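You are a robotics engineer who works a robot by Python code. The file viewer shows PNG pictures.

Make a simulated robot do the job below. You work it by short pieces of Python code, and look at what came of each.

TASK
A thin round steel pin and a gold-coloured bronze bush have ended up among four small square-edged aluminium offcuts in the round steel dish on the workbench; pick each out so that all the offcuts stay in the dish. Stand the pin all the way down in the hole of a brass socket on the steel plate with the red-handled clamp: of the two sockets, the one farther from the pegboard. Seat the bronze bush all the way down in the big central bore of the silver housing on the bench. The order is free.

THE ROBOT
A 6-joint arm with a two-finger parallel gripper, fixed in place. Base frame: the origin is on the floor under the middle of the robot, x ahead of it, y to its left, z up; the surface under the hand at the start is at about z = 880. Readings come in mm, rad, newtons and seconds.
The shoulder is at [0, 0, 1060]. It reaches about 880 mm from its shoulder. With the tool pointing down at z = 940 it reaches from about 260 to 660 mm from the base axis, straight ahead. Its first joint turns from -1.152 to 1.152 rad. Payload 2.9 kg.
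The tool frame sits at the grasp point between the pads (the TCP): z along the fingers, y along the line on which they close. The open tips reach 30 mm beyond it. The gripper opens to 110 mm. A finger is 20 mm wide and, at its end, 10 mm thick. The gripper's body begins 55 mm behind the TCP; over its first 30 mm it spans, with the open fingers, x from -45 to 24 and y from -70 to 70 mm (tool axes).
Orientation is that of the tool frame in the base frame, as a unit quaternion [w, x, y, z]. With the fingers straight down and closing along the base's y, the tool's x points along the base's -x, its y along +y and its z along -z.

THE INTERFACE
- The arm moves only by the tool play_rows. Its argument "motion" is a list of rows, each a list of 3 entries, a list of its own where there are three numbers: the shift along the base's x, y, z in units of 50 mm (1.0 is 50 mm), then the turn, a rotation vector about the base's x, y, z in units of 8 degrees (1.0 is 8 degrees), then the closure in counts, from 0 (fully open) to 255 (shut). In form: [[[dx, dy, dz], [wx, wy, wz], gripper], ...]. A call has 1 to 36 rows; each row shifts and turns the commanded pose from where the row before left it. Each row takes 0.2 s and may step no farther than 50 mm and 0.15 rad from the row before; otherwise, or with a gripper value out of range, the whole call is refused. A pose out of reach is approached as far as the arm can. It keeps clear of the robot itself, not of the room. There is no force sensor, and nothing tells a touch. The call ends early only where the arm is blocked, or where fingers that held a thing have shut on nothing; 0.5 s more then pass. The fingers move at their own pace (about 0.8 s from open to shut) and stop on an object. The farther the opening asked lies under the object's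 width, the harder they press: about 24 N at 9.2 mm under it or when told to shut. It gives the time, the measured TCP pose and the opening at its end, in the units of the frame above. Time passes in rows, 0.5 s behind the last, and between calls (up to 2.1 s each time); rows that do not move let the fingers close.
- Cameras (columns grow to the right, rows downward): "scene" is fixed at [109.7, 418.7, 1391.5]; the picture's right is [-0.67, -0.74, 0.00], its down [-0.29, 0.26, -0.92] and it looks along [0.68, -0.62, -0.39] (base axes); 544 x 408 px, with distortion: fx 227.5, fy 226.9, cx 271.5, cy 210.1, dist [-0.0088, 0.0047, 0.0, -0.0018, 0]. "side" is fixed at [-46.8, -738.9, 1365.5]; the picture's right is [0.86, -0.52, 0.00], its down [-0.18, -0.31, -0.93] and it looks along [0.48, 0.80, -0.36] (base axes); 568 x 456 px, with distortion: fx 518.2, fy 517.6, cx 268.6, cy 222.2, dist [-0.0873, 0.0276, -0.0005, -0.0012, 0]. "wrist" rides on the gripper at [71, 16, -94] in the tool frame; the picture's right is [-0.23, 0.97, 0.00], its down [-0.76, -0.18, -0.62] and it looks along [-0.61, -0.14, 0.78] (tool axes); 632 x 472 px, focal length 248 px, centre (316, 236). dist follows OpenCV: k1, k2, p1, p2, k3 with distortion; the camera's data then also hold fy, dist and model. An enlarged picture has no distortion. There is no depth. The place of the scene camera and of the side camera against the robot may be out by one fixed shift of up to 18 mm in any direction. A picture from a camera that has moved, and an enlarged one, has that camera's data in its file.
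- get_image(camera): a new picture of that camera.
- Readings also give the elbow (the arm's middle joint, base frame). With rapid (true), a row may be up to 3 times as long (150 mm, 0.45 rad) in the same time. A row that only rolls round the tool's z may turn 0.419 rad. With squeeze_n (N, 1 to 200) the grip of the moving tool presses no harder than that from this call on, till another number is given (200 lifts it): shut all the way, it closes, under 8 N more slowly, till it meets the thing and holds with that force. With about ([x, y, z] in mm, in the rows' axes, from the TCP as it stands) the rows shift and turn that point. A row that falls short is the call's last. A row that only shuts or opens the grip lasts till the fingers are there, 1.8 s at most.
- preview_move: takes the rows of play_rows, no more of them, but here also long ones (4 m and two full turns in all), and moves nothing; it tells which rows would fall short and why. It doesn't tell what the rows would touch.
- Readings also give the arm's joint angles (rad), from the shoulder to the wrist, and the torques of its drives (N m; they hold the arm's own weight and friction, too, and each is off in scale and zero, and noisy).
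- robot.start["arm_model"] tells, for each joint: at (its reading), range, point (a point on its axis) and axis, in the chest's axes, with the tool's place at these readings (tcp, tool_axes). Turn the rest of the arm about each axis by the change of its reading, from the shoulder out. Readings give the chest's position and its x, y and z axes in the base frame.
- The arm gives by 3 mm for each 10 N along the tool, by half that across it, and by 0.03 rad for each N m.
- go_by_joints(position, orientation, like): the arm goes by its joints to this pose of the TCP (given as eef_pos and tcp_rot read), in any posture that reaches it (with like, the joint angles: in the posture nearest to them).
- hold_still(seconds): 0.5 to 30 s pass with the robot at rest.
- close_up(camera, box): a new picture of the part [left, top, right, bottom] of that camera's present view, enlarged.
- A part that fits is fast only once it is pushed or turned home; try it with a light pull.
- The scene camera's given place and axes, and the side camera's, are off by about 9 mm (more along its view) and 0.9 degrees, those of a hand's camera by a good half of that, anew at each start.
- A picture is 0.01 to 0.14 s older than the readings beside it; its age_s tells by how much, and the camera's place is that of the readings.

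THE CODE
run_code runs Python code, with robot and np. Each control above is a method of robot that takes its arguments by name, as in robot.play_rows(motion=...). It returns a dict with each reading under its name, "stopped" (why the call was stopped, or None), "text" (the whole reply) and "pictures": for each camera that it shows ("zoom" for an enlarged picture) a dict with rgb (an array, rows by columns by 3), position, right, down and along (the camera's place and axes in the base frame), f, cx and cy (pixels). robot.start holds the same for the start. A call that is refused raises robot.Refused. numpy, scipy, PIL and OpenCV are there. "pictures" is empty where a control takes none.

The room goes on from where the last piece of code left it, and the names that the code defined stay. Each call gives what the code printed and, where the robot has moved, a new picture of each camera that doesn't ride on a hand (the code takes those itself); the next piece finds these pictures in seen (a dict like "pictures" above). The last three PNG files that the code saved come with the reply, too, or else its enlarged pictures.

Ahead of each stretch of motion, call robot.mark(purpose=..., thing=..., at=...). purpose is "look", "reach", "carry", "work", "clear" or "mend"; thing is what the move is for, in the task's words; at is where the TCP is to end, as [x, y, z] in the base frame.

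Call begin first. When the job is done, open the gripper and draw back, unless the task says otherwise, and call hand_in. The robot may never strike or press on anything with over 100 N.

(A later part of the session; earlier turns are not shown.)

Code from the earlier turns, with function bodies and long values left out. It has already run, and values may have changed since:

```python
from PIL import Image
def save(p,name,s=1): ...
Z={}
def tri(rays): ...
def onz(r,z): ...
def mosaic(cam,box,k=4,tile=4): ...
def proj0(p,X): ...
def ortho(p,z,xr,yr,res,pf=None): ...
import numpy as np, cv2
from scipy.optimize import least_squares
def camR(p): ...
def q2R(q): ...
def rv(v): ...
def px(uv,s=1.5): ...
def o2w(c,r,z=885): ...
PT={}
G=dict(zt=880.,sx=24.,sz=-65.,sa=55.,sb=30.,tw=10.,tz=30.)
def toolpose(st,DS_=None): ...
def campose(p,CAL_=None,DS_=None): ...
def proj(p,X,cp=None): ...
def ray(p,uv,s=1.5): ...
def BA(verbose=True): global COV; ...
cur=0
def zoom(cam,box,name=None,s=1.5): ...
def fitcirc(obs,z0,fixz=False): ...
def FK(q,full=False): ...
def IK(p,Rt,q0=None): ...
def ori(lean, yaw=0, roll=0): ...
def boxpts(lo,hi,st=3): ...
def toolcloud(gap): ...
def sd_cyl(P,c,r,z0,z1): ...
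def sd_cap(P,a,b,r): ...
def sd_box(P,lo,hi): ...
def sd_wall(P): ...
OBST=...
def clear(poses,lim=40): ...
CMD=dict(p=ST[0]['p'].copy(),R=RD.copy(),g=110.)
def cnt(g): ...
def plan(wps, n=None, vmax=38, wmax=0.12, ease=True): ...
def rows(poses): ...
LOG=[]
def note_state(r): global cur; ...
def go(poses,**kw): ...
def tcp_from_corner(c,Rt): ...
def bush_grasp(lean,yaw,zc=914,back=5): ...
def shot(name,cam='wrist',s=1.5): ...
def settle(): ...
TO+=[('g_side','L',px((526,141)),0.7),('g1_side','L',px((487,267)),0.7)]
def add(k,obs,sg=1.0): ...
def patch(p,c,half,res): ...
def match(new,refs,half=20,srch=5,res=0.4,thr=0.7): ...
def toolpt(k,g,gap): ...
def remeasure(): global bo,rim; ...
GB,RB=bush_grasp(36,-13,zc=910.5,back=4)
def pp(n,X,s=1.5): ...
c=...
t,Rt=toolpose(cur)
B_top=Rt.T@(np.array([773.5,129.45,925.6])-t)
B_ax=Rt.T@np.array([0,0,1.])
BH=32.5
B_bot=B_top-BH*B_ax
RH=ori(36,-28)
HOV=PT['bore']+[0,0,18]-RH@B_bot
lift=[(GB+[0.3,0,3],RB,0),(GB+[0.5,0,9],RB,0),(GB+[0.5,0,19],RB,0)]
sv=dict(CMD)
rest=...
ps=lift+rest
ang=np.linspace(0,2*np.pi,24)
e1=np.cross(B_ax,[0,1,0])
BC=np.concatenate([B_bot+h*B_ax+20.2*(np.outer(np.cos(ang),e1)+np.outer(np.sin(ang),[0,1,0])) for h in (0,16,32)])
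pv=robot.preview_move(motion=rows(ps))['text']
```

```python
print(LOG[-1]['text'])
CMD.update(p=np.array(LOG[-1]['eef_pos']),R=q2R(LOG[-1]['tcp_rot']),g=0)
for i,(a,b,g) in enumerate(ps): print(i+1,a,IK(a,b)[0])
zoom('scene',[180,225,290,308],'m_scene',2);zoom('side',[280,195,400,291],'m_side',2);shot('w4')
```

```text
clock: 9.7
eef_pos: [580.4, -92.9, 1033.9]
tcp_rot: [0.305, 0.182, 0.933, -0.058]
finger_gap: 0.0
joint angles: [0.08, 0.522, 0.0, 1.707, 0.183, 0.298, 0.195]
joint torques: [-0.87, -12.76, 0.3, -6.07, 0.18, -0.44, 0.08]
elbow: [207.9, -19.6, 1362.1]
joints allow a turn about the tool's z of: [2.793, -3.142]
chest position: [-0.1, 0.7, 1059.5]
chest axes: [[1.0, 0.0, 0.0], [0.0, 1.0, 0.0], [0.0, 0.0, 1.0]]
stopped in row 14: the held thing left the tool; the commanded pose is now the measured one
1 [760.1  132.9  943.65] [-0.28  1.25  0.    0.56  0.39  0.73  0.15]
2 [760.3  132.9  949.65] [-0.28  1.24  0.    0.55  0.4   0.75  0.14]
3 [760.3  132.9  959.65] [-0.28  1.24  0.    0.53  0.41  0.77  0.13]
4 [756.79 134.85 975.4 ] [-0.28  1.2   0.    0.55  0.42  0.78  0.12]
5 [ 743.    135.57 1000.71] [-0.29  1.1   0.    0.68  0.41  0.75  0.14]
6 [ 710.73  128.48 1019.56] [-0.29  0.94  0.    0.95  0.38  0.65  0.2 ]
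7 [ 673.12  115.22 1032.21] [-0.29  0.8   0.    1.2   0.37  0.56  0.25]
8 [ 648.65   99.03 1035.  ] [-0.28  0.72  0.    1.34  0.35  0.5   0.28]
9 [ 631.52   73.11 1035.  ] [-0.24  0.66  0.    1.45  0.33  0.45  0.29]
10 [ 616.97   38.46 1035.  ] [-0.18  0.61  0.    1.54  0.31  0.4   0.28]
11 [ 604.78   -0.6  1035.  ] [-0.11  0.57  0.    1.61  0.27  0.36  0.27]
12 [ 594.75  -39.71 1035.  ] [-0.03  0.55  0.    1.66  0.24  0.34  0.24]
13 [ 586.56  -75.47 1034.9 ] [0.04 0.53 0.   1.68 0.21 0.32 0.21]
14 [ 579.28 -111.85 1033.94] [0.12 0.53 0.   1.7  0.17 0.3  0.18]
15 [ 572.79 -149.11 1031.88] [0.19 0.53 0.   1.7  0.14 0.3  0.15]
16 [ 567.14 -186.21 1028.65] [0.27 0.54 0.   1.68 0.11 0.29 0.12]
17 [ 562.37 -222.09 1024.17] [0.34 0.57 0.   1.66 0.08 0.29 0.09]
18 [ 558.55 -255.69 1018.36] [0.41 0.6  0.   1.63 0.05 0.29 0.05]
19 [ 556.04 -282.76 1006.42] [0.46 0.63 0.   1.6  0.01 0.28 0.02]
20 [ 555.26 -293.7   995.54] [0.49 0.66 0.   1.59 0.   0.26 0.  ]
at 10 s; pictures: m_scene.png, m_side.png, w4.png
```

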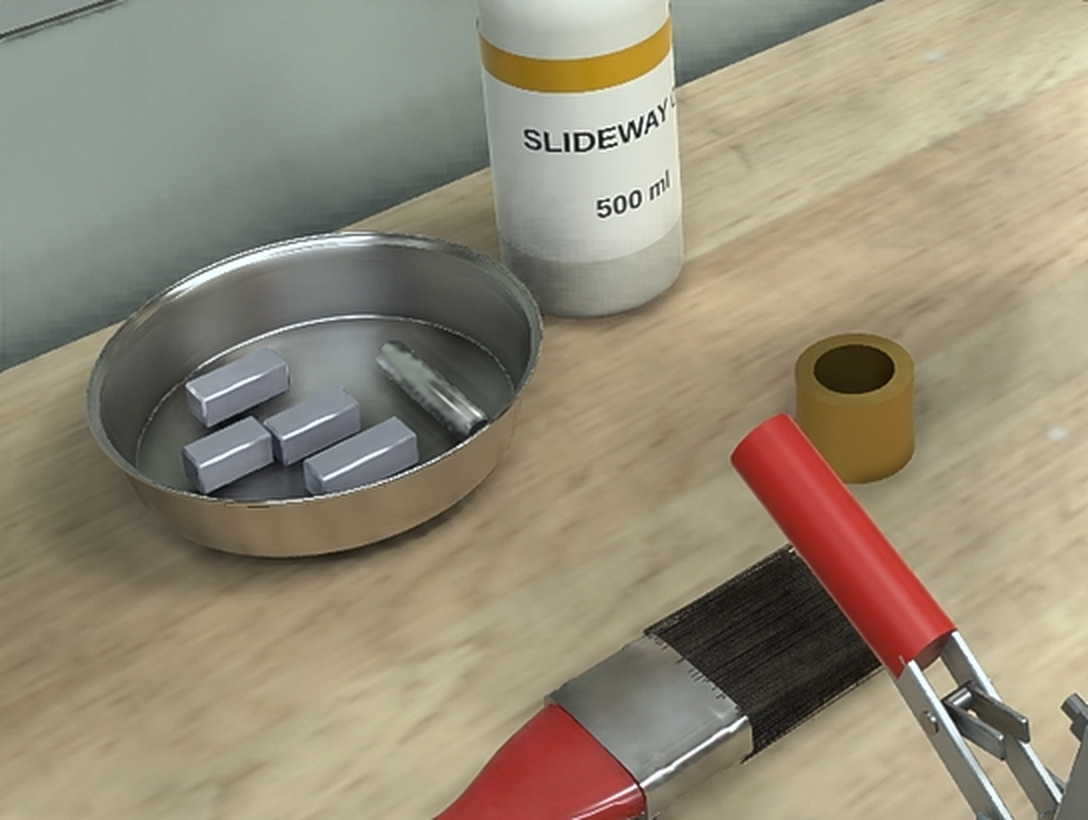

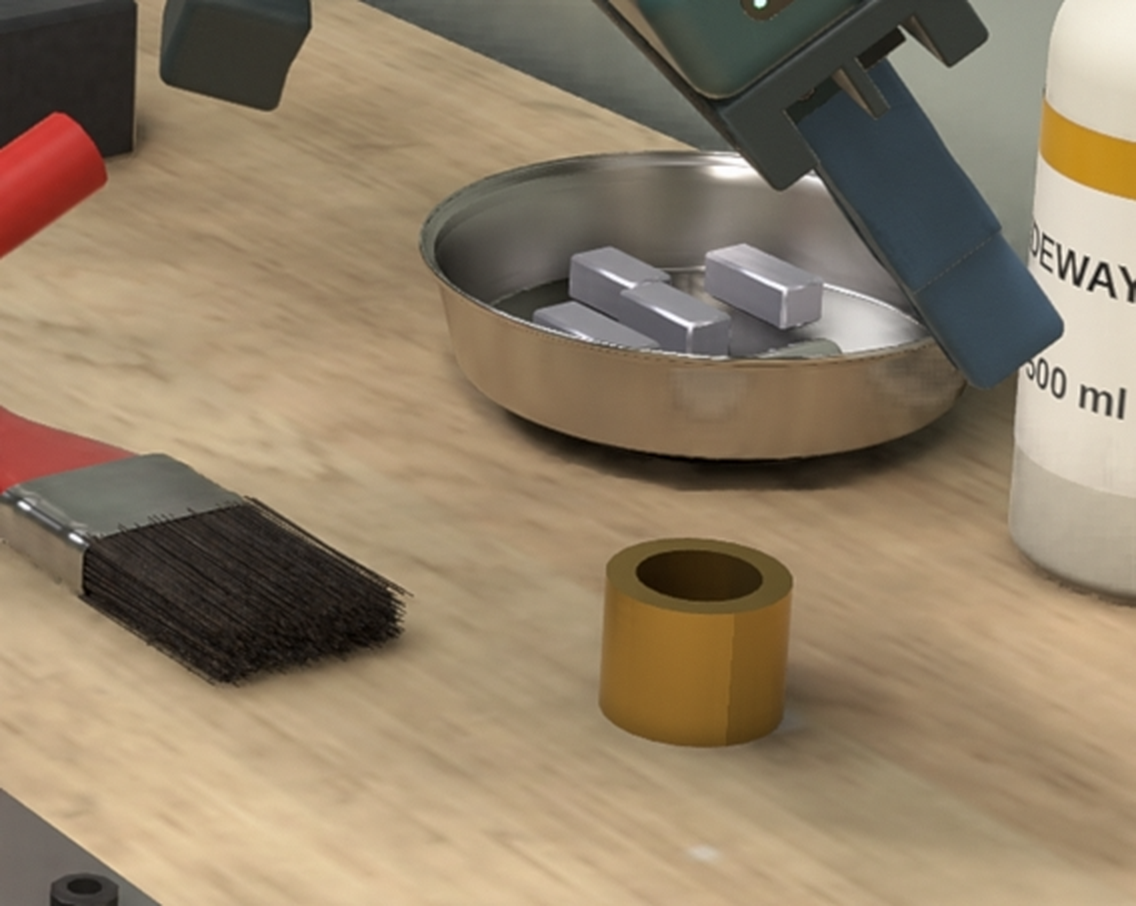

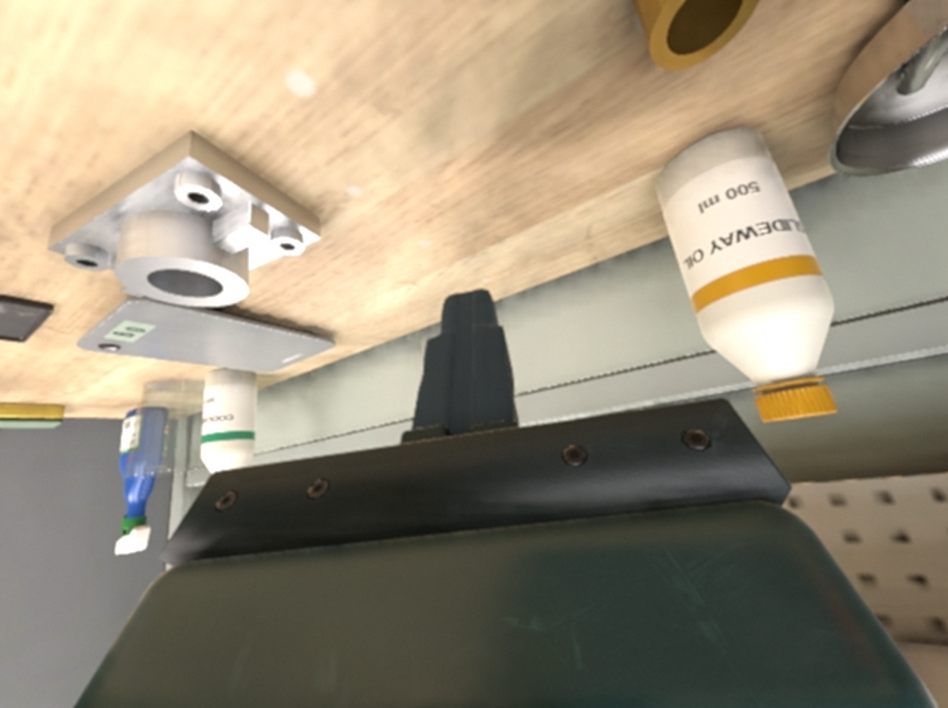

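```python
Z['M_w4']=mosaic('wrist',[0,0,632,280],k=2,tile=2)
match('M_w4',['M_w0','M_scene','M_side','M_w1'])
BA()
b2=fitcirc([('m_scene',2,[(795,373),(914,365),(860,333),(850,405)]),('m_side',2,[(606,572),(793,580),(695,538),(703,614)])],912);print(b2)
print(fitcirc([('m_scene',2,[(813,372),(895,366),(858,345),(851,394)]),('m_side',2,[(636,572),(762,578),(697,550),(702,601)])],912))
zoom('wrist',[25,80,225,230],'h_w4');zoom('side',[320,150,400,214],'g4_side');zoom('scene',[275,190,335,235],'g4_scene')
for k in ['bore','hh1','hh2','hh3','hc1','hc1b','hc2','hc3']: print(k,pp('h_w4',PT[k]))
```

```text
M_w4 matched 71 [-0.17 -0.75]
scene [-19.72   3.68  28.59] [-0.9  -0.5   0.45] 0.02 | sd [0.76 0.39 0.94] [0.02 0.06 0.03] 0.09
side [ 8.92  4.45 19.13] [ 0.35 -0.03  0.05] -0.02 | sd [0.91 0.47 1.63] [0.01 0.05 0.02] 0.14
wrist [  1.03  -1.73 -15.79] [ 0.05  0.23 -0.42] 0.02 | sd [0.16 0.33 0.44] [0.07 0.06 0.05] 0.08
st 0 [-0.01  0.34  0.22] [-0.01 -0.05 -0.03]
st 1 [ 0.01 -0.1   0.06] [ 0.08  0.02 -0.04]
st 2 [-0.4   0.41  0.23] [-0.04  0.01 -0.06]
st 3 [0. 0. 0.] [0. 0. 0.]
st 4 [ 0.36 -0.66 -0.49] [ 0.1  -0.02  0.03]
{'zt': (880.01, 0.47), 'sx': (23.29, 0.22), 'sz': (-64.23, 0.43), 'sa': (45.84, 0.14), 'sb': (25.13, 0.12), 'tw': (9.78, 0.12), 'tz': (30.03, 0.37), 'Lx': (6.29, 0.37), 'Ly': (-56.11, 0.64), 'Lz': (-87.85, 0.5), 'tg': (0.65, 0.18)}
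{'sock_scene': (5, 0.25), 'sock_side': (5, 0.46), 'sock_w': (4, 0.52), 'h_scene': (8, 0.3), 'h_side': (8, 0.31), 'h_w': (8, 0.41), 'M_scene': (233, 0.37), 'M_side': (179, 0.93), 'M_w0': (159, 0.75), 'd1_scene': (6, 0.54), 'd1_side': (5, 0.28), 'd_w1': (6, 0.57), 'M_w1': (58, 0.44), 'd_w2': (5, 0.36), 'M_w4': (71, 0.47)}
tool res [ 0.  -0.6  0.5  0.9 -0.4 -0.3 -0.1 -1.3 -0.1 -1.  -1.3 -0.1 -0.8  0.1 -0.  -0.6  0.1  0.6 -0.4  0.2 -0.1 -0.1 -0.8 -0.1  0.   0.4  0.2  0.5  0.2  0.1 -0.4
  0.2  0.3 -0.3  0.1 -0.   0.1 -0.5  0.1 -0.2 -0.7 -0.6 -0.1  0.2 -0.5  0.2 -0.4  0.1 -0.9 -0.   0.2  0.1  1.2  0.1  0.1  0.2 -0.1  0.4 -0.2  0.5  1.2 -0.1]
bolt1 [435.56 -24.5  904.14] [0.47 0.43 0.54]
bolt2 [245.99 -24.96 904.15] [0.52 0.56 0.54]
bore [ 568.8  -300.12  929.57] [0.52 0.48 0.56]
bush0 [773.1  129.67 925.82] [0.59 0.4  0.52]
hc1 [ 536.45 -219.17  897.87] [0.46 0.43 0.51]
hc1b [ 535.79 -219.52  880.19] [0.49 0.43 0.6 ]
hc2 [ 624.12 -232.5   897.86] [0.59 0.52 0.53]
hc3 [ 513.77 -367.41  897.9 ] [0.57 0.58 0.52]
hc4 [ 602.17 -380.72  897.89] [0.58 0.55 0.52]
hh1 [ 547.89 -237.21  907.  ] [0.47 0.43 0.51]
hh2 [ 607.24 -246.12  906.99] [0.57 0.52 0.53]
hh3 [ 530.7  -353.81  907.  ] [0.57 0.57 0.51]
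hh4 [ 589.62 -362.65  907.01] [0.57 0.54 0.52]
o1a [778.74 182.3  905.25] [0.74 0.45 0.61]
o2a [746.79 198.91 905.47] [0.71 0.42 0.62]
o3a [741.15 144.42 905.66] [0.65 0.4  0.58]
o4a [713.52 138.63 905.48] [1.82 0.96 1.82]
o4b [713.57 172.65 905.37] [0.63 0.39 0.61]
pc1 [449.49 -37.97 898.76] [0.5  0.45 0.62]
sockA [290.79   0.19 925.02] [0.47 0.44 0.52]
sockB [370.82   0.29 925.02] [0.46 0.43 0.52]
(array([622.  ,  13.69, 912.05,  20.24]), 0.14)
(array([622.01,  14.03, 911.93,  13.74]), 0.16)
bore [472.21 516.48]
hh1 [507.99 247.31]
hh2 [788.69 398.86]
hh3 [159.92 452.08]
hc1 [485.16 117.65]
hc1b [487.4   33.06]
hc2 [891.07 371.12]
hc3 [ 34.03 408.84]
at 10 s; pictures: h_w4.png, g4_side.png, g4_scene.png
```

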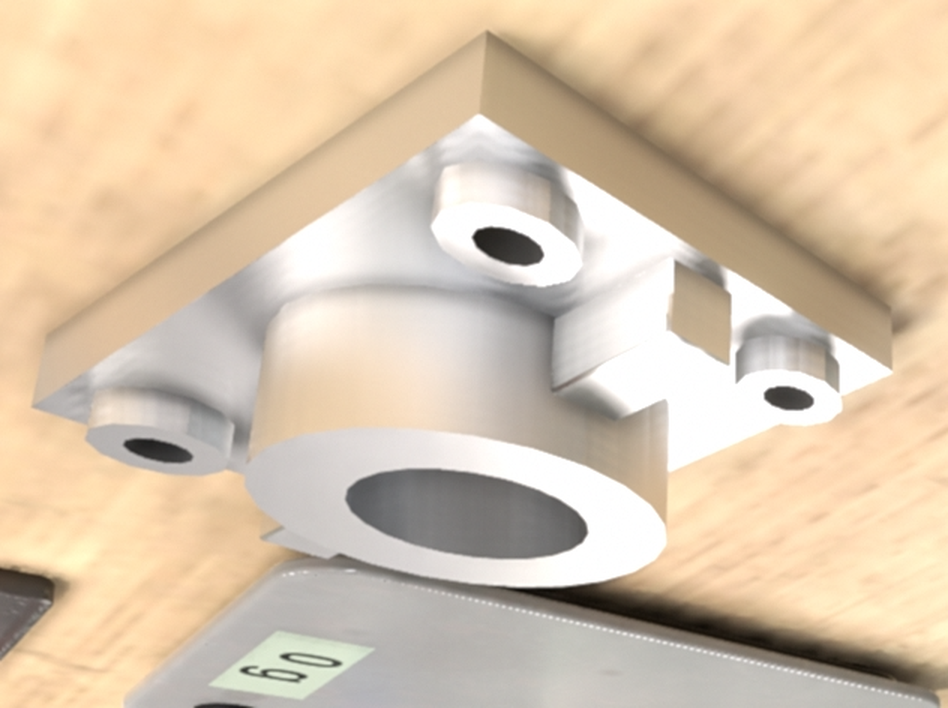

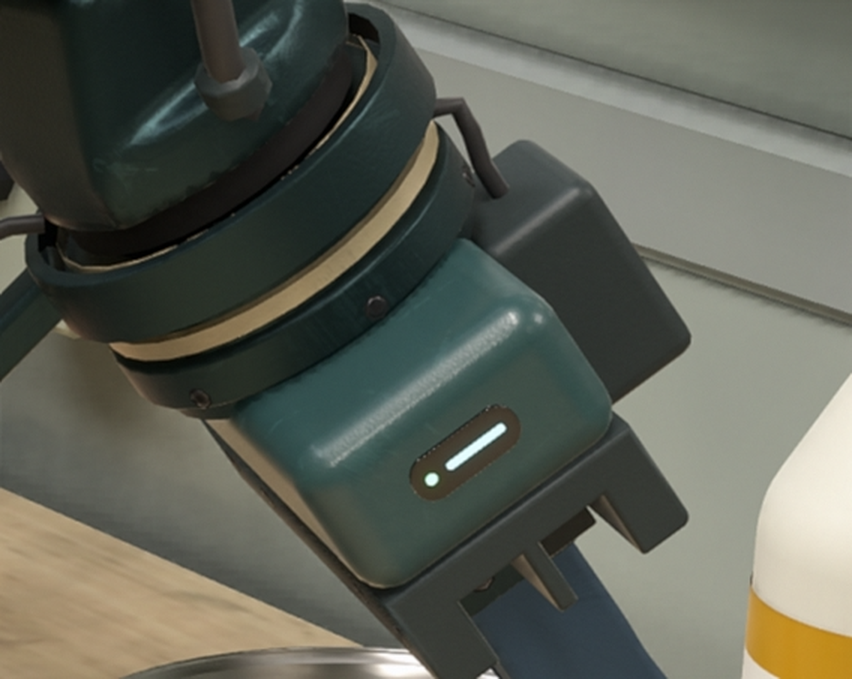

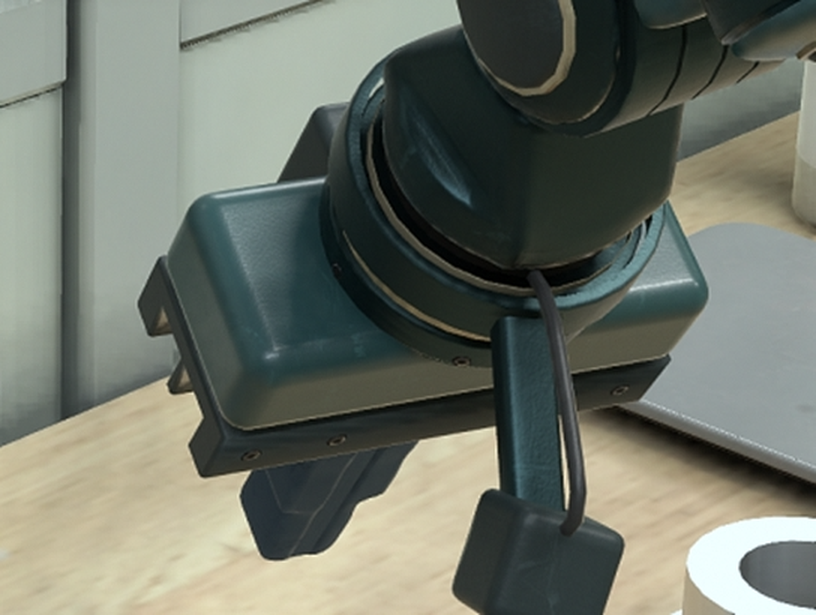

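```python
for k,uv in [('hh1',(508,246.5)),('hh2',(789,398)),('hh3',(159,451)),('hc1',(482,114)),('hc1b',(488,30)),('hc2',(892,369)),('hc3',(32,406))]: add(k,[('h_w4',uv,1.5)],1.0)
TO.append(('g4_side','L',px((432,479)),0.7))
for k,uv in [('s+a',(251,455)),('s+b',(337,440)),('s-a',(619,391))]: TO.append(('g4_scene',k,px(uv),1.0))
BA(False);print(PT['bore'],G['zt'])
b2=fitcirc([('m_scene',2,[(795,373),(914,365),(860,333),(850,405)]),('m_side',2,[(606,572),(793,580),(695,538),(703,614)])],912);print(b2)
BUSH=b2[0][:3].copy();OBST['bush']=lambda P:sd_cyl(P,BUSH[:2],20.3,880,912)
RB2=ori(0,-5);GB2=BUSH+[0,0,30-20.]
ps=plan([(GB2+[-12,-25,80],ori(10,-10),56),(GB2+[0,0,36],RB2,56),(GB2,RB2,56)],n=10,vmax=30);print(clear(ps,40))
pv=robot.preview_move(motion=rows(ps))['text'];print(pv)
robot.mark(purpose='mend',thing='bronze bush',at=GB2.tolist())
r=go(ps);settle()
zoom('wrist',[245,130,395,242],'b_w5');zoom('side',[315,225,395,289],'g5_side');zoom('scene',[240,240,292,279],'g5_scene')
```

```text
[ 568.78 -300.09  929.48] 879.9146368474107
(array([622.04,  13.69, 911.95,  20.24]), 0.13)
{('f+', 'table'): 12.0, ('f+', 'bush'): 7.7, ('f-', 'table'): 12.0, ('f-', 'bush'): 7.7}
every row is in reach
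st 5 stopped None pos [622.1  12.9 923.2] err [ 0.06 -0.79  1.25] rot err [-0.24 -0.22  0.07] gap 54.6 
 q [-0.021, 1.007, 0.0, 1.004, 0.003, 1.127, 0.103] tau [-0.52, -17.71, 0.35, -5.4, -0.06, -0.04, 0.05] t 12.1
settled pos [622.06  12.64 924.26] shift [-0.04 -0.26  1.06] err [ 0.02 -1.05  2.3 ] rot err [-0.11 -0.18  0.25]
at 12 s; pictures: scene, side, b_w5.png, g5_side.png, g5_scene.png
```

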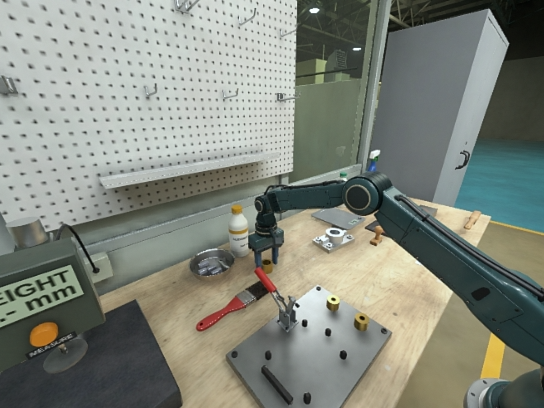

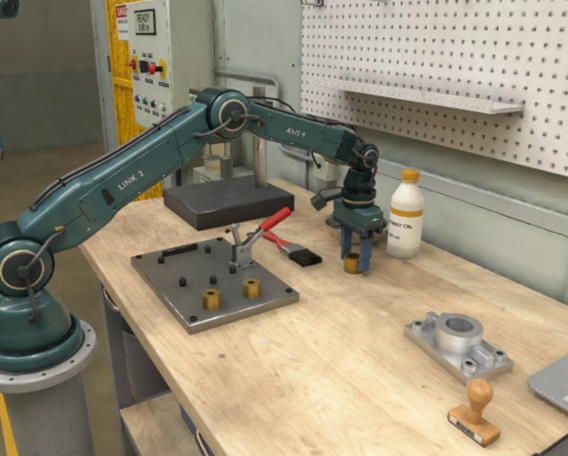

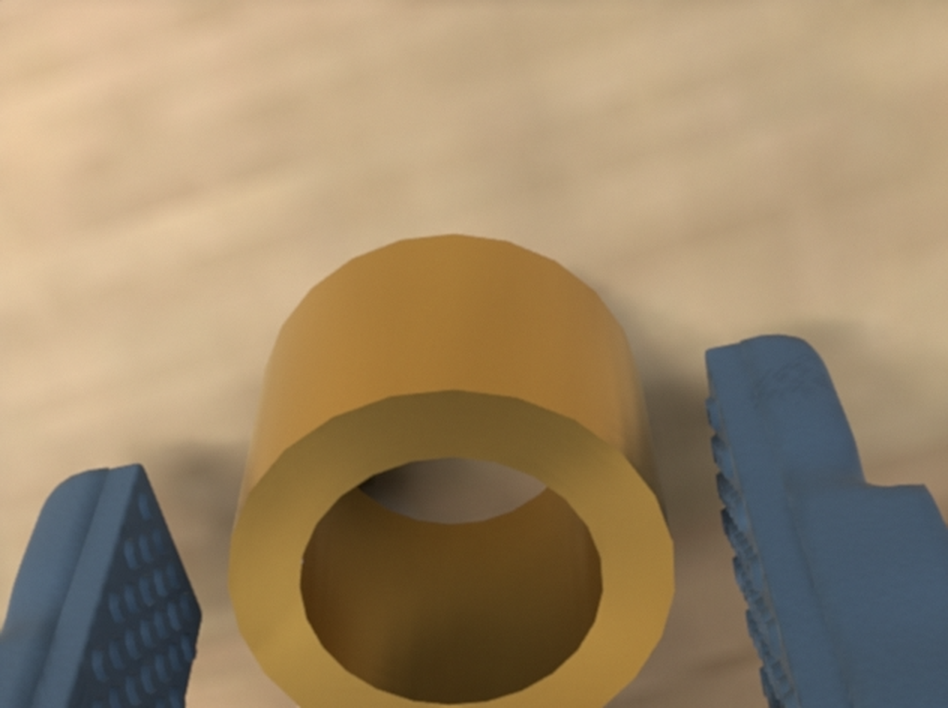

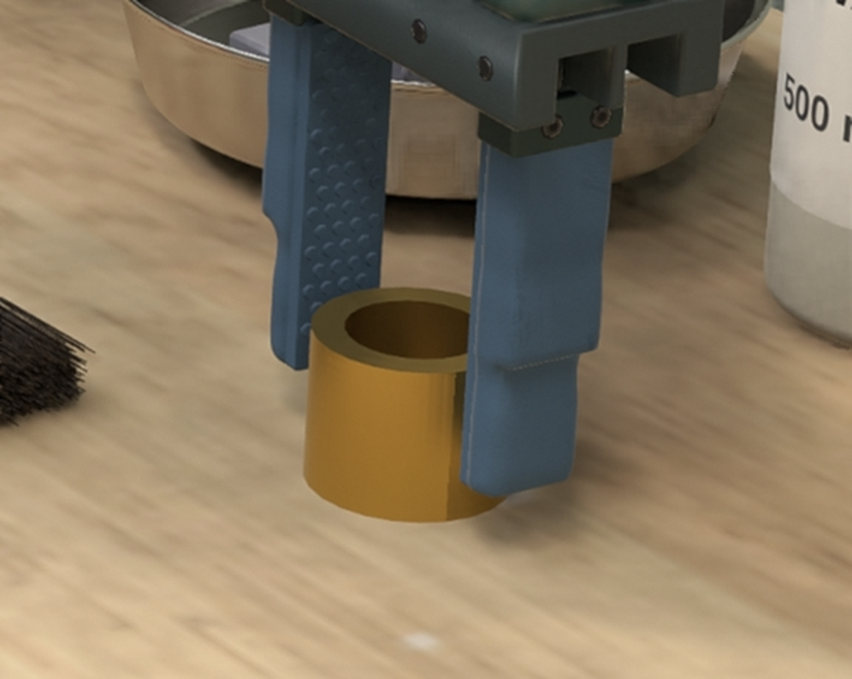

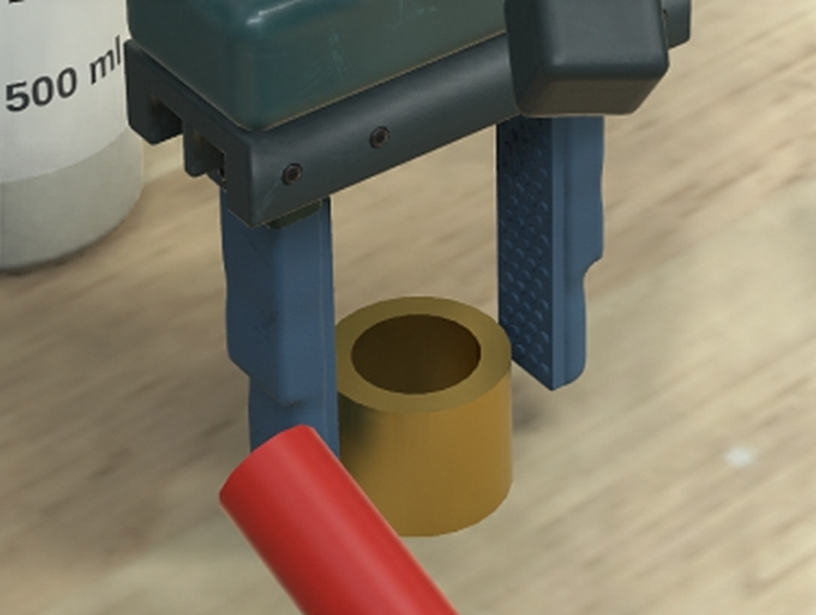

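```python
from scipy.ndimage import map_coordinates,gaussian_filter1d
def circ(c,ax,r,angs,ref=np.array([1.,0,0])):
    ax=ax/np.linalg.norm(ax);e1=ref-ax*(ref@ax);e1/=np.linalg.norm(e1);e2=np.cross(ax,e1);a=np.radians(angs)
    return c+r*(np.outer(np.cos(a),e1)+np.outer(np.sin(a),e2))
def snap(p,uv,w=6,thr=2.0,tang=None):
    im=p['rgb'].astype(float);t=np.gradient(uv,axis=0) if tang is None else tang;t=t/np.linalg.norm(t,axis=1)[:,None];n=np.c_[-t[:,1],t[:,0]]
    s=np.arange(-w-3,w+3.01,0.25);out=[]
    for a,b,tt in zip(uv,n,t):
        if not(w+4<a[0]<im.shape[1]-w-5 and w+4<a[1]<im.shape[0]-w-5): continue
        g=0
        for ch in range(3):
            pr=np.mean([map_coordinates(im[...,ch],[a[1]+s*b[1]+k*tt[1],a[0]+s*b[0]+k*tt[0]],order=1) for k in (-1.5,0,1.5)],0)
            g=g+gaussian_filter1d(pr,3.5,order=1)**2
        g=np.sqrt(g)[12:-12]*4;i=g.argmax()
        if g[i]>thr and 0<i<len(g)-1: out.append(a+s[12+i]*b)
    return np.array(out).reshape(-1,2)
def cdist(p,pts,curve):
    uv=proj(p,curve);d=np.linalg.norm(pts[:,None]-uv[None],axis=2);i=d.argmin(1).clip(1,len(uv)-2);t=uv[i+1]-uv[i-1];t/=np.linalg.norm(t,axis=1)[:,None]
    e=pts-uv[i];return e[:,0]*t[:,1]-e[:,1]*t[:,0]
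def fitmodel(curves,x0,prior,ws=(10,4,3),draw=None):
    # curves: list of (picture, fn(x,t)->3D points, t samples, t dense)
    x=np.array(x0,float);x0=x.copy()
    for w in ws:
        E=[snap(Z[n],proj(Z[n],f(x,ts)),w,tang=proj(Z[n],f(x,ts+0.01))-proj(Z[n],f(x,ts))) for n,f,ts,td in curves]
        def res(y): return np.concatenate([cdist(Z[n],e,f(y,td)) for (n,f,ts,td),e in zip(curves,E) if len(e)]+[(y-x0)/np.array(prior)])
        s=least_squares(res,x,loss='soft_l1',f_scale=0.7,x_scale=np.minimum(prior,1));x=s.x
    print('edges',[len(e) for e in E],'med res',np.median(np.abs(s.fun)).round(2))
    if draw:
        for nm in draw:
            im=cv2.resize(Z[nm]['rgb'].astype(np.uint8),None,fx=1.5,fy=1.5,interpolation=cv2.INTER_CUBIC)
            for (n,f,ts,td),e in zip(curves,E):
                if n!=nm: continue
                for q in pp(n,f(x,td))[::4]: cv2.circle(im,tuple(np.round(q).astype(int)),0,(0,255,0),-1)
                for q in (e+.5)*1.5-.5: cv2.circle(im,tuple(np.round(q).astype(int)),1,(255,0,0),-1)
            Image.fromarray(im).save(nm+'_fit.png')
    return x
TD=np.arange(-2,363,0.5);A=lambda a,b,s=4:np.arange(a,b+.1,s)
def bushcurves(ref):
    ax=lambda x:np.array([np.radians(x[3]),np.radians(x[4]),1])/np.linalg.norm([np.radians(x[3]),np.radians(x[4]),1])
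    return dict(to=lambda x,t:circ(x[:3],ax(x),x[5],t,ref),ti=lambda x,t:circ(x[:3],ax(x),x[6],t,ref),bo=lambda x,t:circ(x[:3]-x[7]*ax(x),ax(x),x[5],t,ref),bi=lambda x,t:circ(x[:3]-x[7]*ax(x),ax(x),x[6],t,ref))
zoom('wrist',[250,155,390,260],'b_w5',0)
bc=bushcurves(-RB2[:,0])
xf=fitmodel([('m_scene',bc['to'],A(0,359,6),TD),('m_scene',bc['ti'],A(0,359,6),TD),('m_side',bc['to'],A(-30,150,6),TD),('m_side',bc['ti'],A(0,359,6),TD),('m_side',bc['bo'],A(160,300,6),TD)],np.r_[BUSH,0,0,20.2,13.7,32],[5,5,5,.001,.001,1,1,1],ws=(4,3),draw=['m_side']);print('fixed',xf)
wc=lambda n:[(n,bc['to'],A(0,359),TD),(n,bc['ti'],A(0,359),TD),(n,bc['bo'],A(110,240),TD),(n,bc['bi'],np.r_[A(0,20),A(325,358)],TD)]
xw=fitmodel(wc('b_w5'),xf,[5,5,5,3,3,.001,1,.001],draw=['b_w5']);print('wrist',xw)
t,Rt=toolpose(cur);print('in tool',Rt.T@(xw[:3]-t))
```

```text
edges [56, 60, 31, 60, 24] med res 0.01
fixed [622.1   14.   911.88   0.     0.    20.33  13.72  31.96]
edges [90, 90, 33, 15] med res 0.25
wrist [621.63  14.17 912.51  -0.05   0.01  20.33  13.82  31.96]
in tool [ 0.6   1.51 11.74]
at 12 s; pictures: m_side_fit.png, b_w5_fit.png
```

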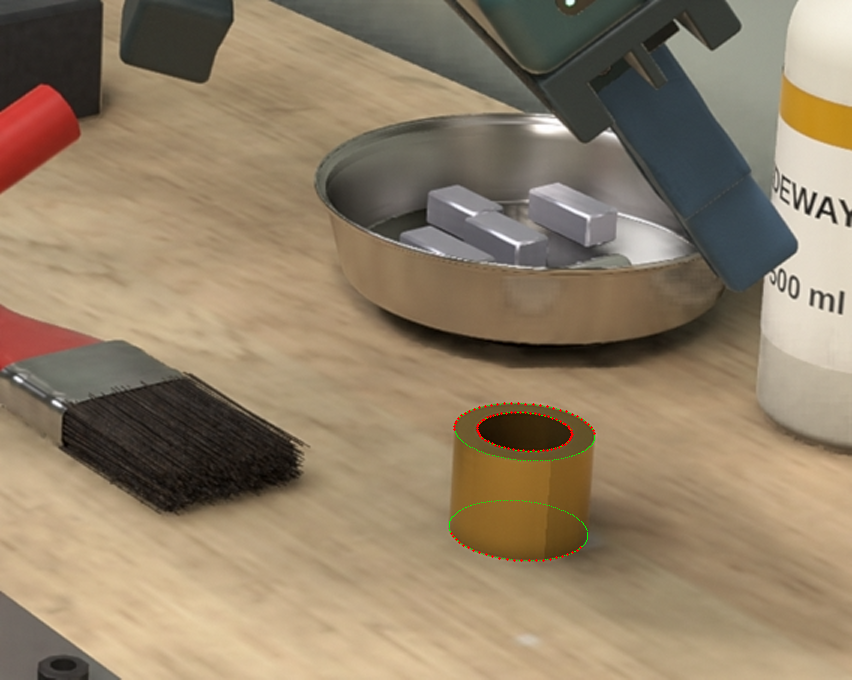

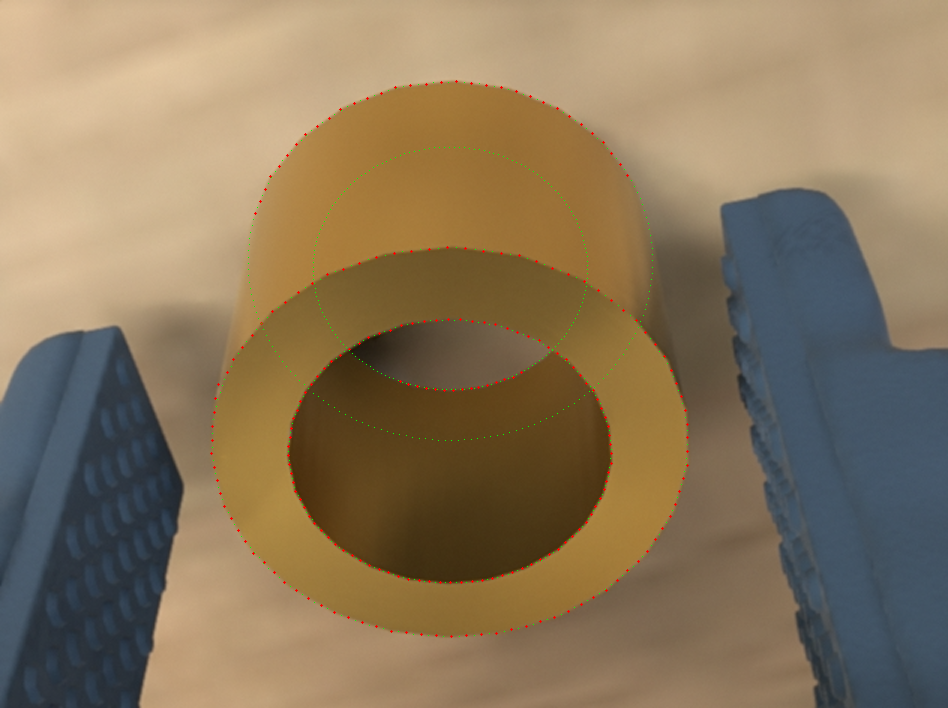

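```python
robot.mark(purpose='mend',thing='bronze bush',at=(GB2+[0,1,-0.7]).tolist())
GB2=GB2+[0,1,-0.7]
r=go([(GB2,RB2,44),(GB2,RB2,0)]);settle()
BT=Rt.T@(xw[:3]-t);BT[1]=0
def bushpose(name,BT0,ws=(12,5,3),draw=True):
    zoom('wrist',[250,155,390,260],name,0);t,Rt=toolpose(cur);bc=bushcurves(-Rt[:,0])
    x=fitmodel([(name,bc['to'],A(0,359),TD),(name,bc['ti'],A(0,359),TD),(name,bc['bo'],A(110,240),TD),(name,bc['bi'],np.r_[A(0,20),A(325,358)],TD)],np.r_[t+Rt@BT0,0,0,20.33,13.82,31.96],[5,5,5,3,3,.001,.001,.001],ws=ws,draw=[name] if draw else None)
    print('bush',x[:5],'in tool',Rt.T@(x[:3]-t));return x,Rt.T@(x[:3]-t)
x6,BT=bushpose('b_w6',BT)
OBST.pop('bush')
robot.mark(purpose='carry',thing='bronze bush',at=[568.8,-300.1,962])
r=go([(GB2+[0,0,3],RB2,0),(GB2+[0,-1,10],RB2,0),(GB2+[-1,-4,20],RB2,0),(GB2+[-2,-8,28],RB2,0)]);settle()
x7,BT=bushpose('b_w7',BT)
```

```text
st 6 stopped None pos [621.7  13.3 922. ] err [-0.34 -1.39  0.75] rot err [-0.24 -0.22  0.07] gap 40.2 
 q [-0.023, 1.007, 0.0, 1.011, 0.003, 1.122, 0.105] tau [-0.3, -17.59, 0.31, -5.73, 0.16, 0.02, -0.04] t 13.5
settled pos [621.39  14.95 921.85] shift [-0.31  1.65 -0.15] err [-0.65  0.26  0.6 ] rot err [-0.06 -0.27  0.2 ]
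edges [88, 90, 33, 15] med res 0.25
bush [621.69  14.96 911.54  -0.12  -0.02] in tool [-0.25  0.04 10.32]
st 7 stopped None pos [620.5   7.3 952. ] err [0.46 0.61 2.75] rot err [-0.12 -0.22  0.07] gap 40.2 
 q [-0.012, 0.967, 0.0, 0.998, 0.003, 1.175, 0.094] tau [-0.26, -18.79, 0.38, -6.3, 0.12, 0.1, -0.01] t 14.7
settled pos [620.96   8.35 950.4 ] shift [ 0.46  1.05 -1.6 ] err [0.91 1.66 1.15] rot err [ 0.01 -0.25  0.19]
edges [88, 90, 33, 15] med res 0.25
bush [621.2    8.38 940.16  -0.08  -0.09] in tool [-0.19  0.05 10.24]
at 15 s; pictures: scene, side, b_w6_fit.png, b_w7_fit.png
```

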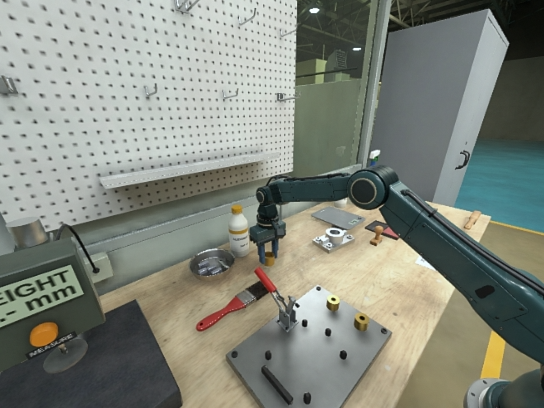

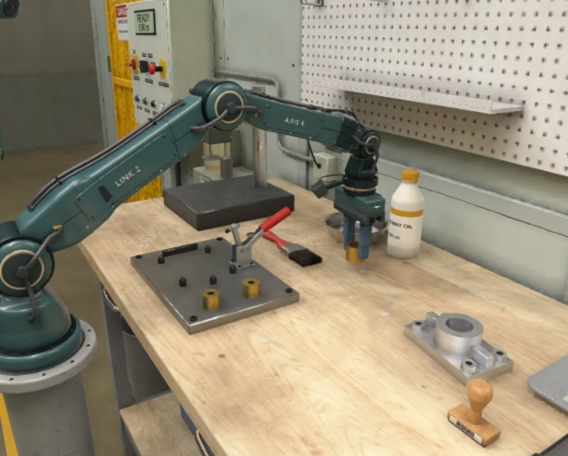

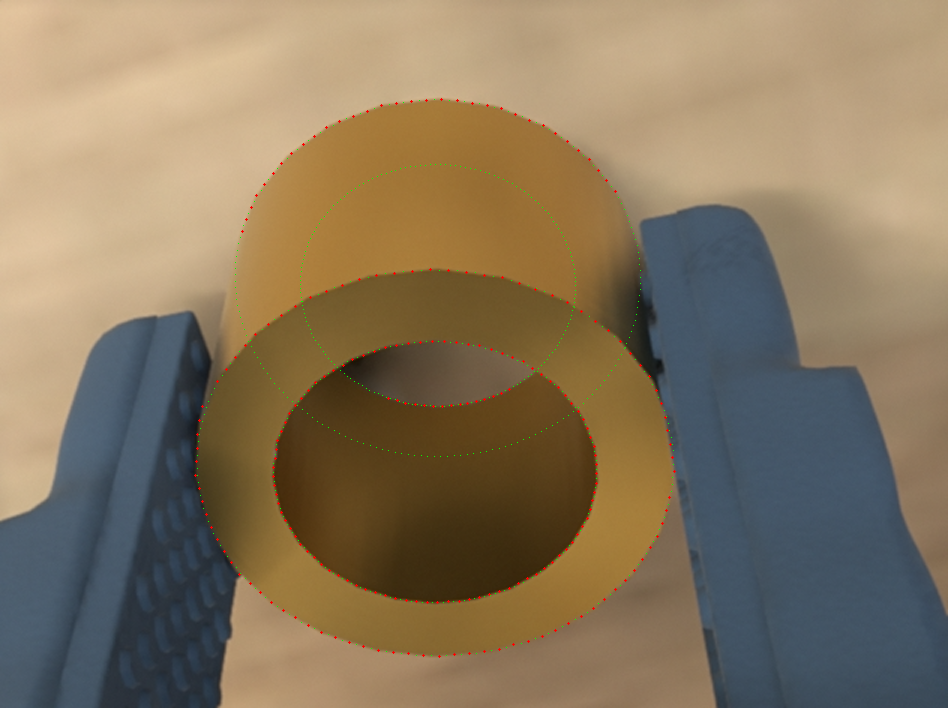

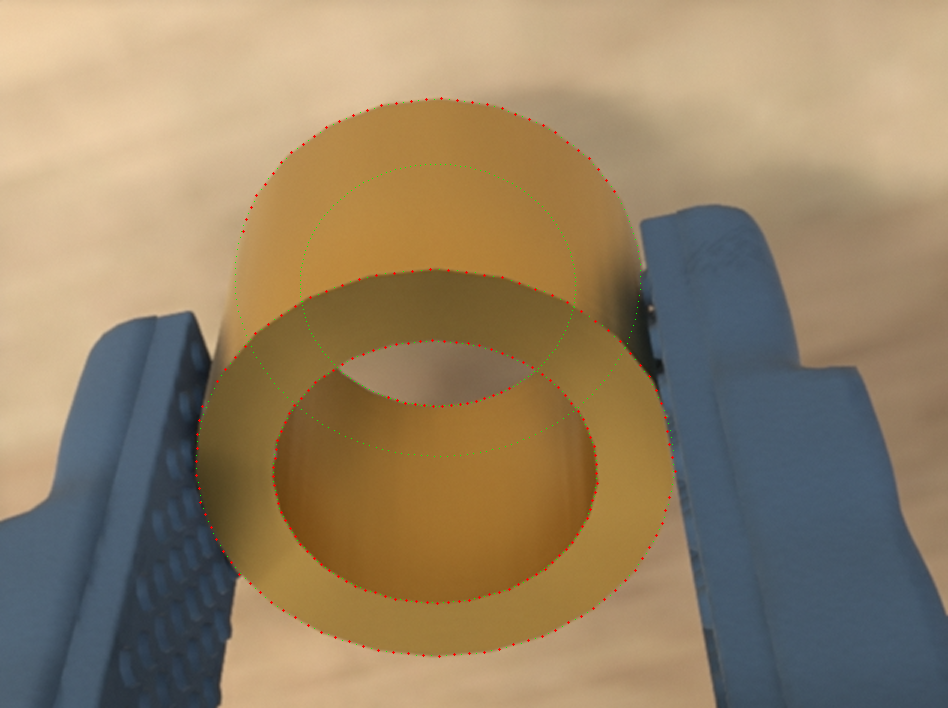

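```python
RH=ori(0,-25)
HOV=np.r_[PT['bore'][:2]+[-0.3,0],929.5+7+42.2]
ps=plan([([610,-70,980],ori(0,-9),0),([585,-230,990],ori(0,-20),0),(HOV,RH,0)],vmax=25);print(len(ps),clear(ps,30))
robot.mark(purpose='carry',thing='bronze bush',at=[568.8,-300.1,962])
r=go(ps);settle()
x8,BT=bushpose('b_w8',BT,draw=False)
zoom('wrist',[150,50,490,304],'h_w8');zoom('side',[400,270,520,366],'g8_side');zoom('scene',[305,208,365,253],'g8_scene')
```

```text
14 {('f+', 'housing'): 19.2, ('f-', 'housing'): 19.2}
st 8 stopped None pos [ 569.1 -299.3  980.2] err [0.62 0.79 1.5 ] rot err [-0.05 -0.22 -0.18] gap 40.2 
 q [0.485, 1.037, 0.0, 0.761, -0.002, 1.34, -0.045] tau [-0.45, -19.98, 0.34, -6.31, 0.07, -0.04, -0.01] t 17.9
settled pos [ 568.43 -299.57  978.84] shift [-0.67 -0.27 -1.36] err [-0.05  0.52  0.14] rot err [-0.15 -0.32 -0.09]
edges [86, 90, 32, 15] med res 0.47
bush [ 568.67 -299.63  968.64   -0.15   -0.01] in tool [-0.18  0.05 10.21]
at 18 s; pictures: scene, side, h_w8.png, g8_side.png, g8_scene.png
```

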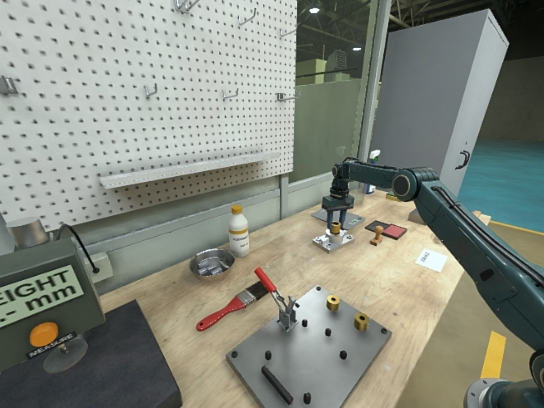

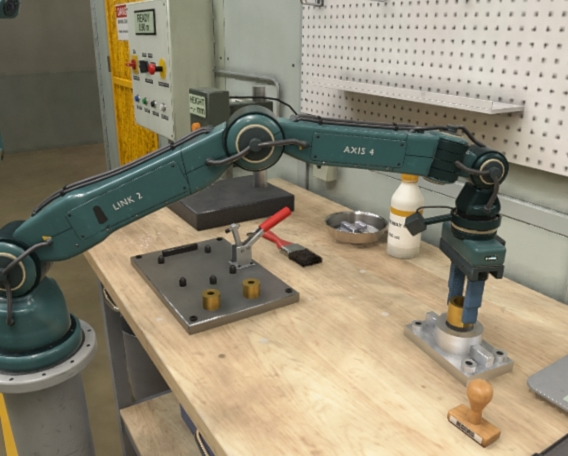

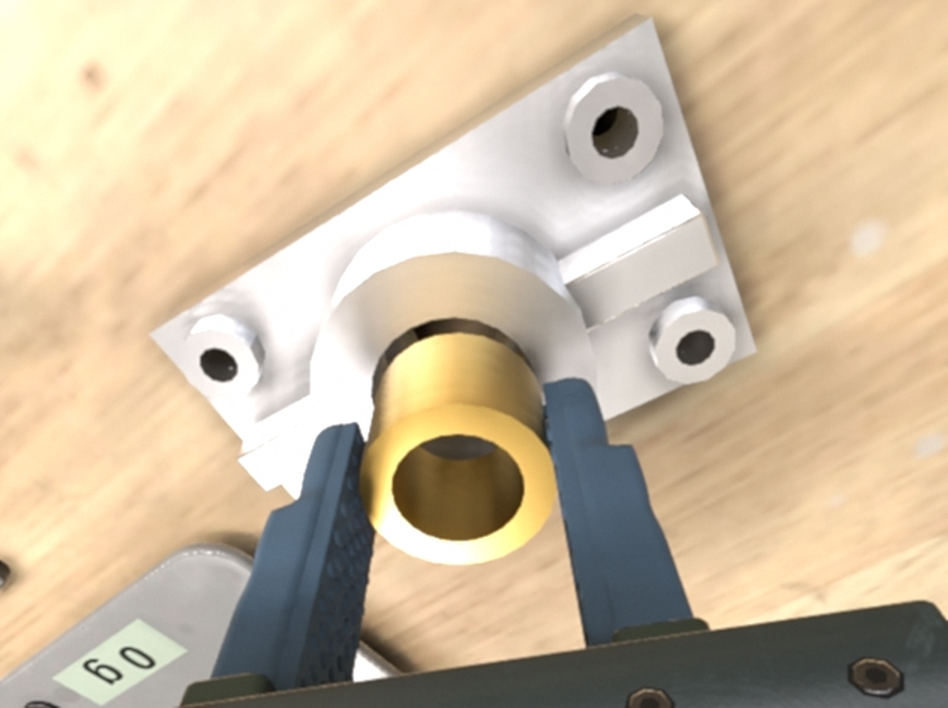

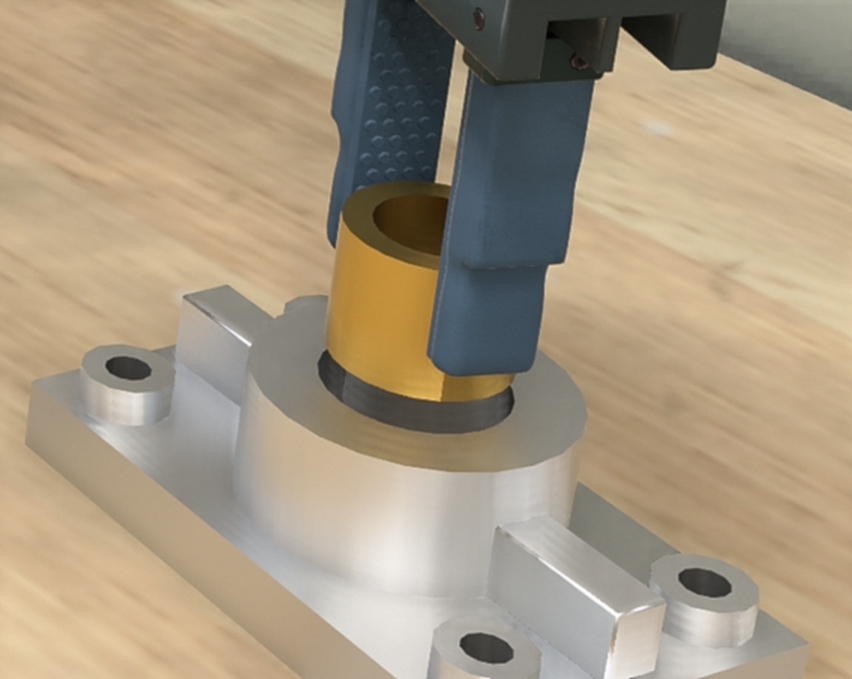

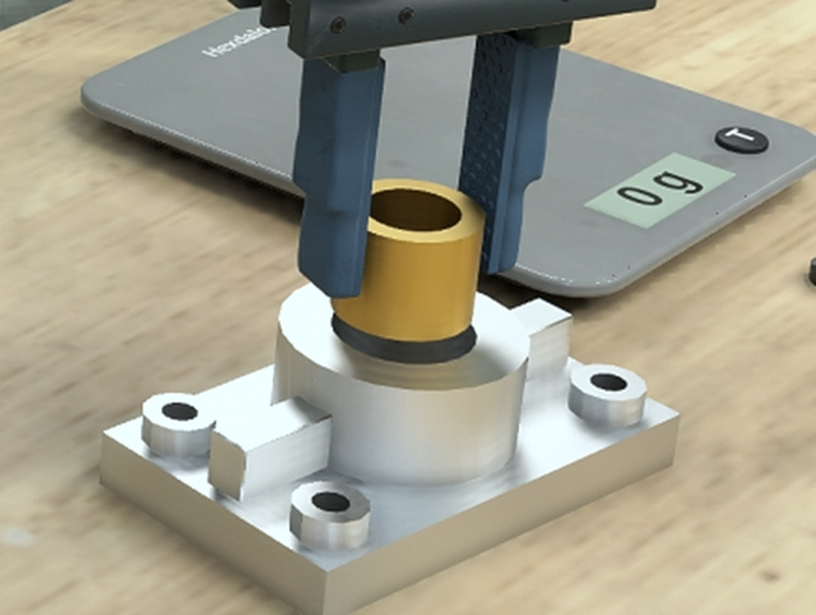

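```python
UP=np.array([0,0,1.]);X1=np.array([1.,0,0])
hi=lambda x,t:circ(x[:3],UP,x[3],t);ho=lambda x,t:circ(x[:3],UP,x[4],t)
HB=fitmodel([('h_scene',hi,A(0,359),TD),('h_side',hi,A(0,359),TD),('h_side',ho,A(-40,60),TD),('h_scene',ho,A(-70,40),TD)],np.r_[PT['bore'],20.6,36],[5,5,5,2,2],ws=(5,3,2));print('bore fixed',HB)
bc=bushcurves(X1)
def bushfixed(ns,nc,x0,bottom=True,draw=True):
    cv=[(ns,bc['to'],A(50,215),TD),(ns,bc['ti'],A(50,215),TD),(nc,bc['to'],A(-110,0),TD),(nc,bc['ti'],A(0,359),TD)]
    if bottom: cv+=[(ns,bc['bo'],A(140,290),TD),(nc,bc['bo'],A(60,200),TD)]
    x=fitmodel(cv,np.r_[x0[:5],20.33,13.72,31.96],[5,5,5,2,2,.001,.001,.001],ws=(5,3,2),draw=[ns,nc] if draw else None)
    bot=x[:3]-31.96*np.array([np.radians(x[3]),np.radians(x[4]),1]);print('bush fixed',x[:5],'bottom-bore',bot-HB[:3]);return x
xf=bushfixed('g8_side','g8_scene',x8)
for k,uv in [('hh1',(615,131)),('hh2',(695.5,347)),('hh3',(218,365)),('hc1',(653,18)),('hc2',(757,352)),('hc3',(150,334))]: print(k,pp('h_w8',PT[k]));add(k,[('h_w8',uv,1.5)],0.6)
hw=fitmodel([('h_w8',hi,A(95,220),TD),('h_w8',ho,A(95,210),TD)],HB,[5,5,5,.001,.001],ws=(6,3,2),draw=['h_w8']);print('bore wrist',hw)
print('wrist bottom-bore',x8[:3]-31.96*np.array([np.radians(x8[3]),np.radians(x8[4]),1])-hw[:3])
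```

```text
edges [90, 90, 26, 28] med res 0.24
bore fixed [ 568.85 -300.02  929.88   20.75   35.78]
edges [42, 42, 23, 79, 38, 35] med res 0.24
bush fixed [ 569.84 -299.29  969.12   -0.22   -0.04] bottom-bore [1.11 0.75 7.28]
hh1 [619.28 134.98]
hh2 [699.34 349.78]
hh3 [222.6  368.15]
hc1 [657.28  21.92]
hc2 [760.5  351.73]
hc3 [153.18 336.83]
edges [32, 29] med res 0.22
bore wrist [ 568.01 -300.6   928.91   20.75   35.78]
wrist bottom-bore [0.75 0.98 7.77]
at 18 s; pictures: g8_side_fit.png, g8_scene_fit.png, h_w8_fit.png
```

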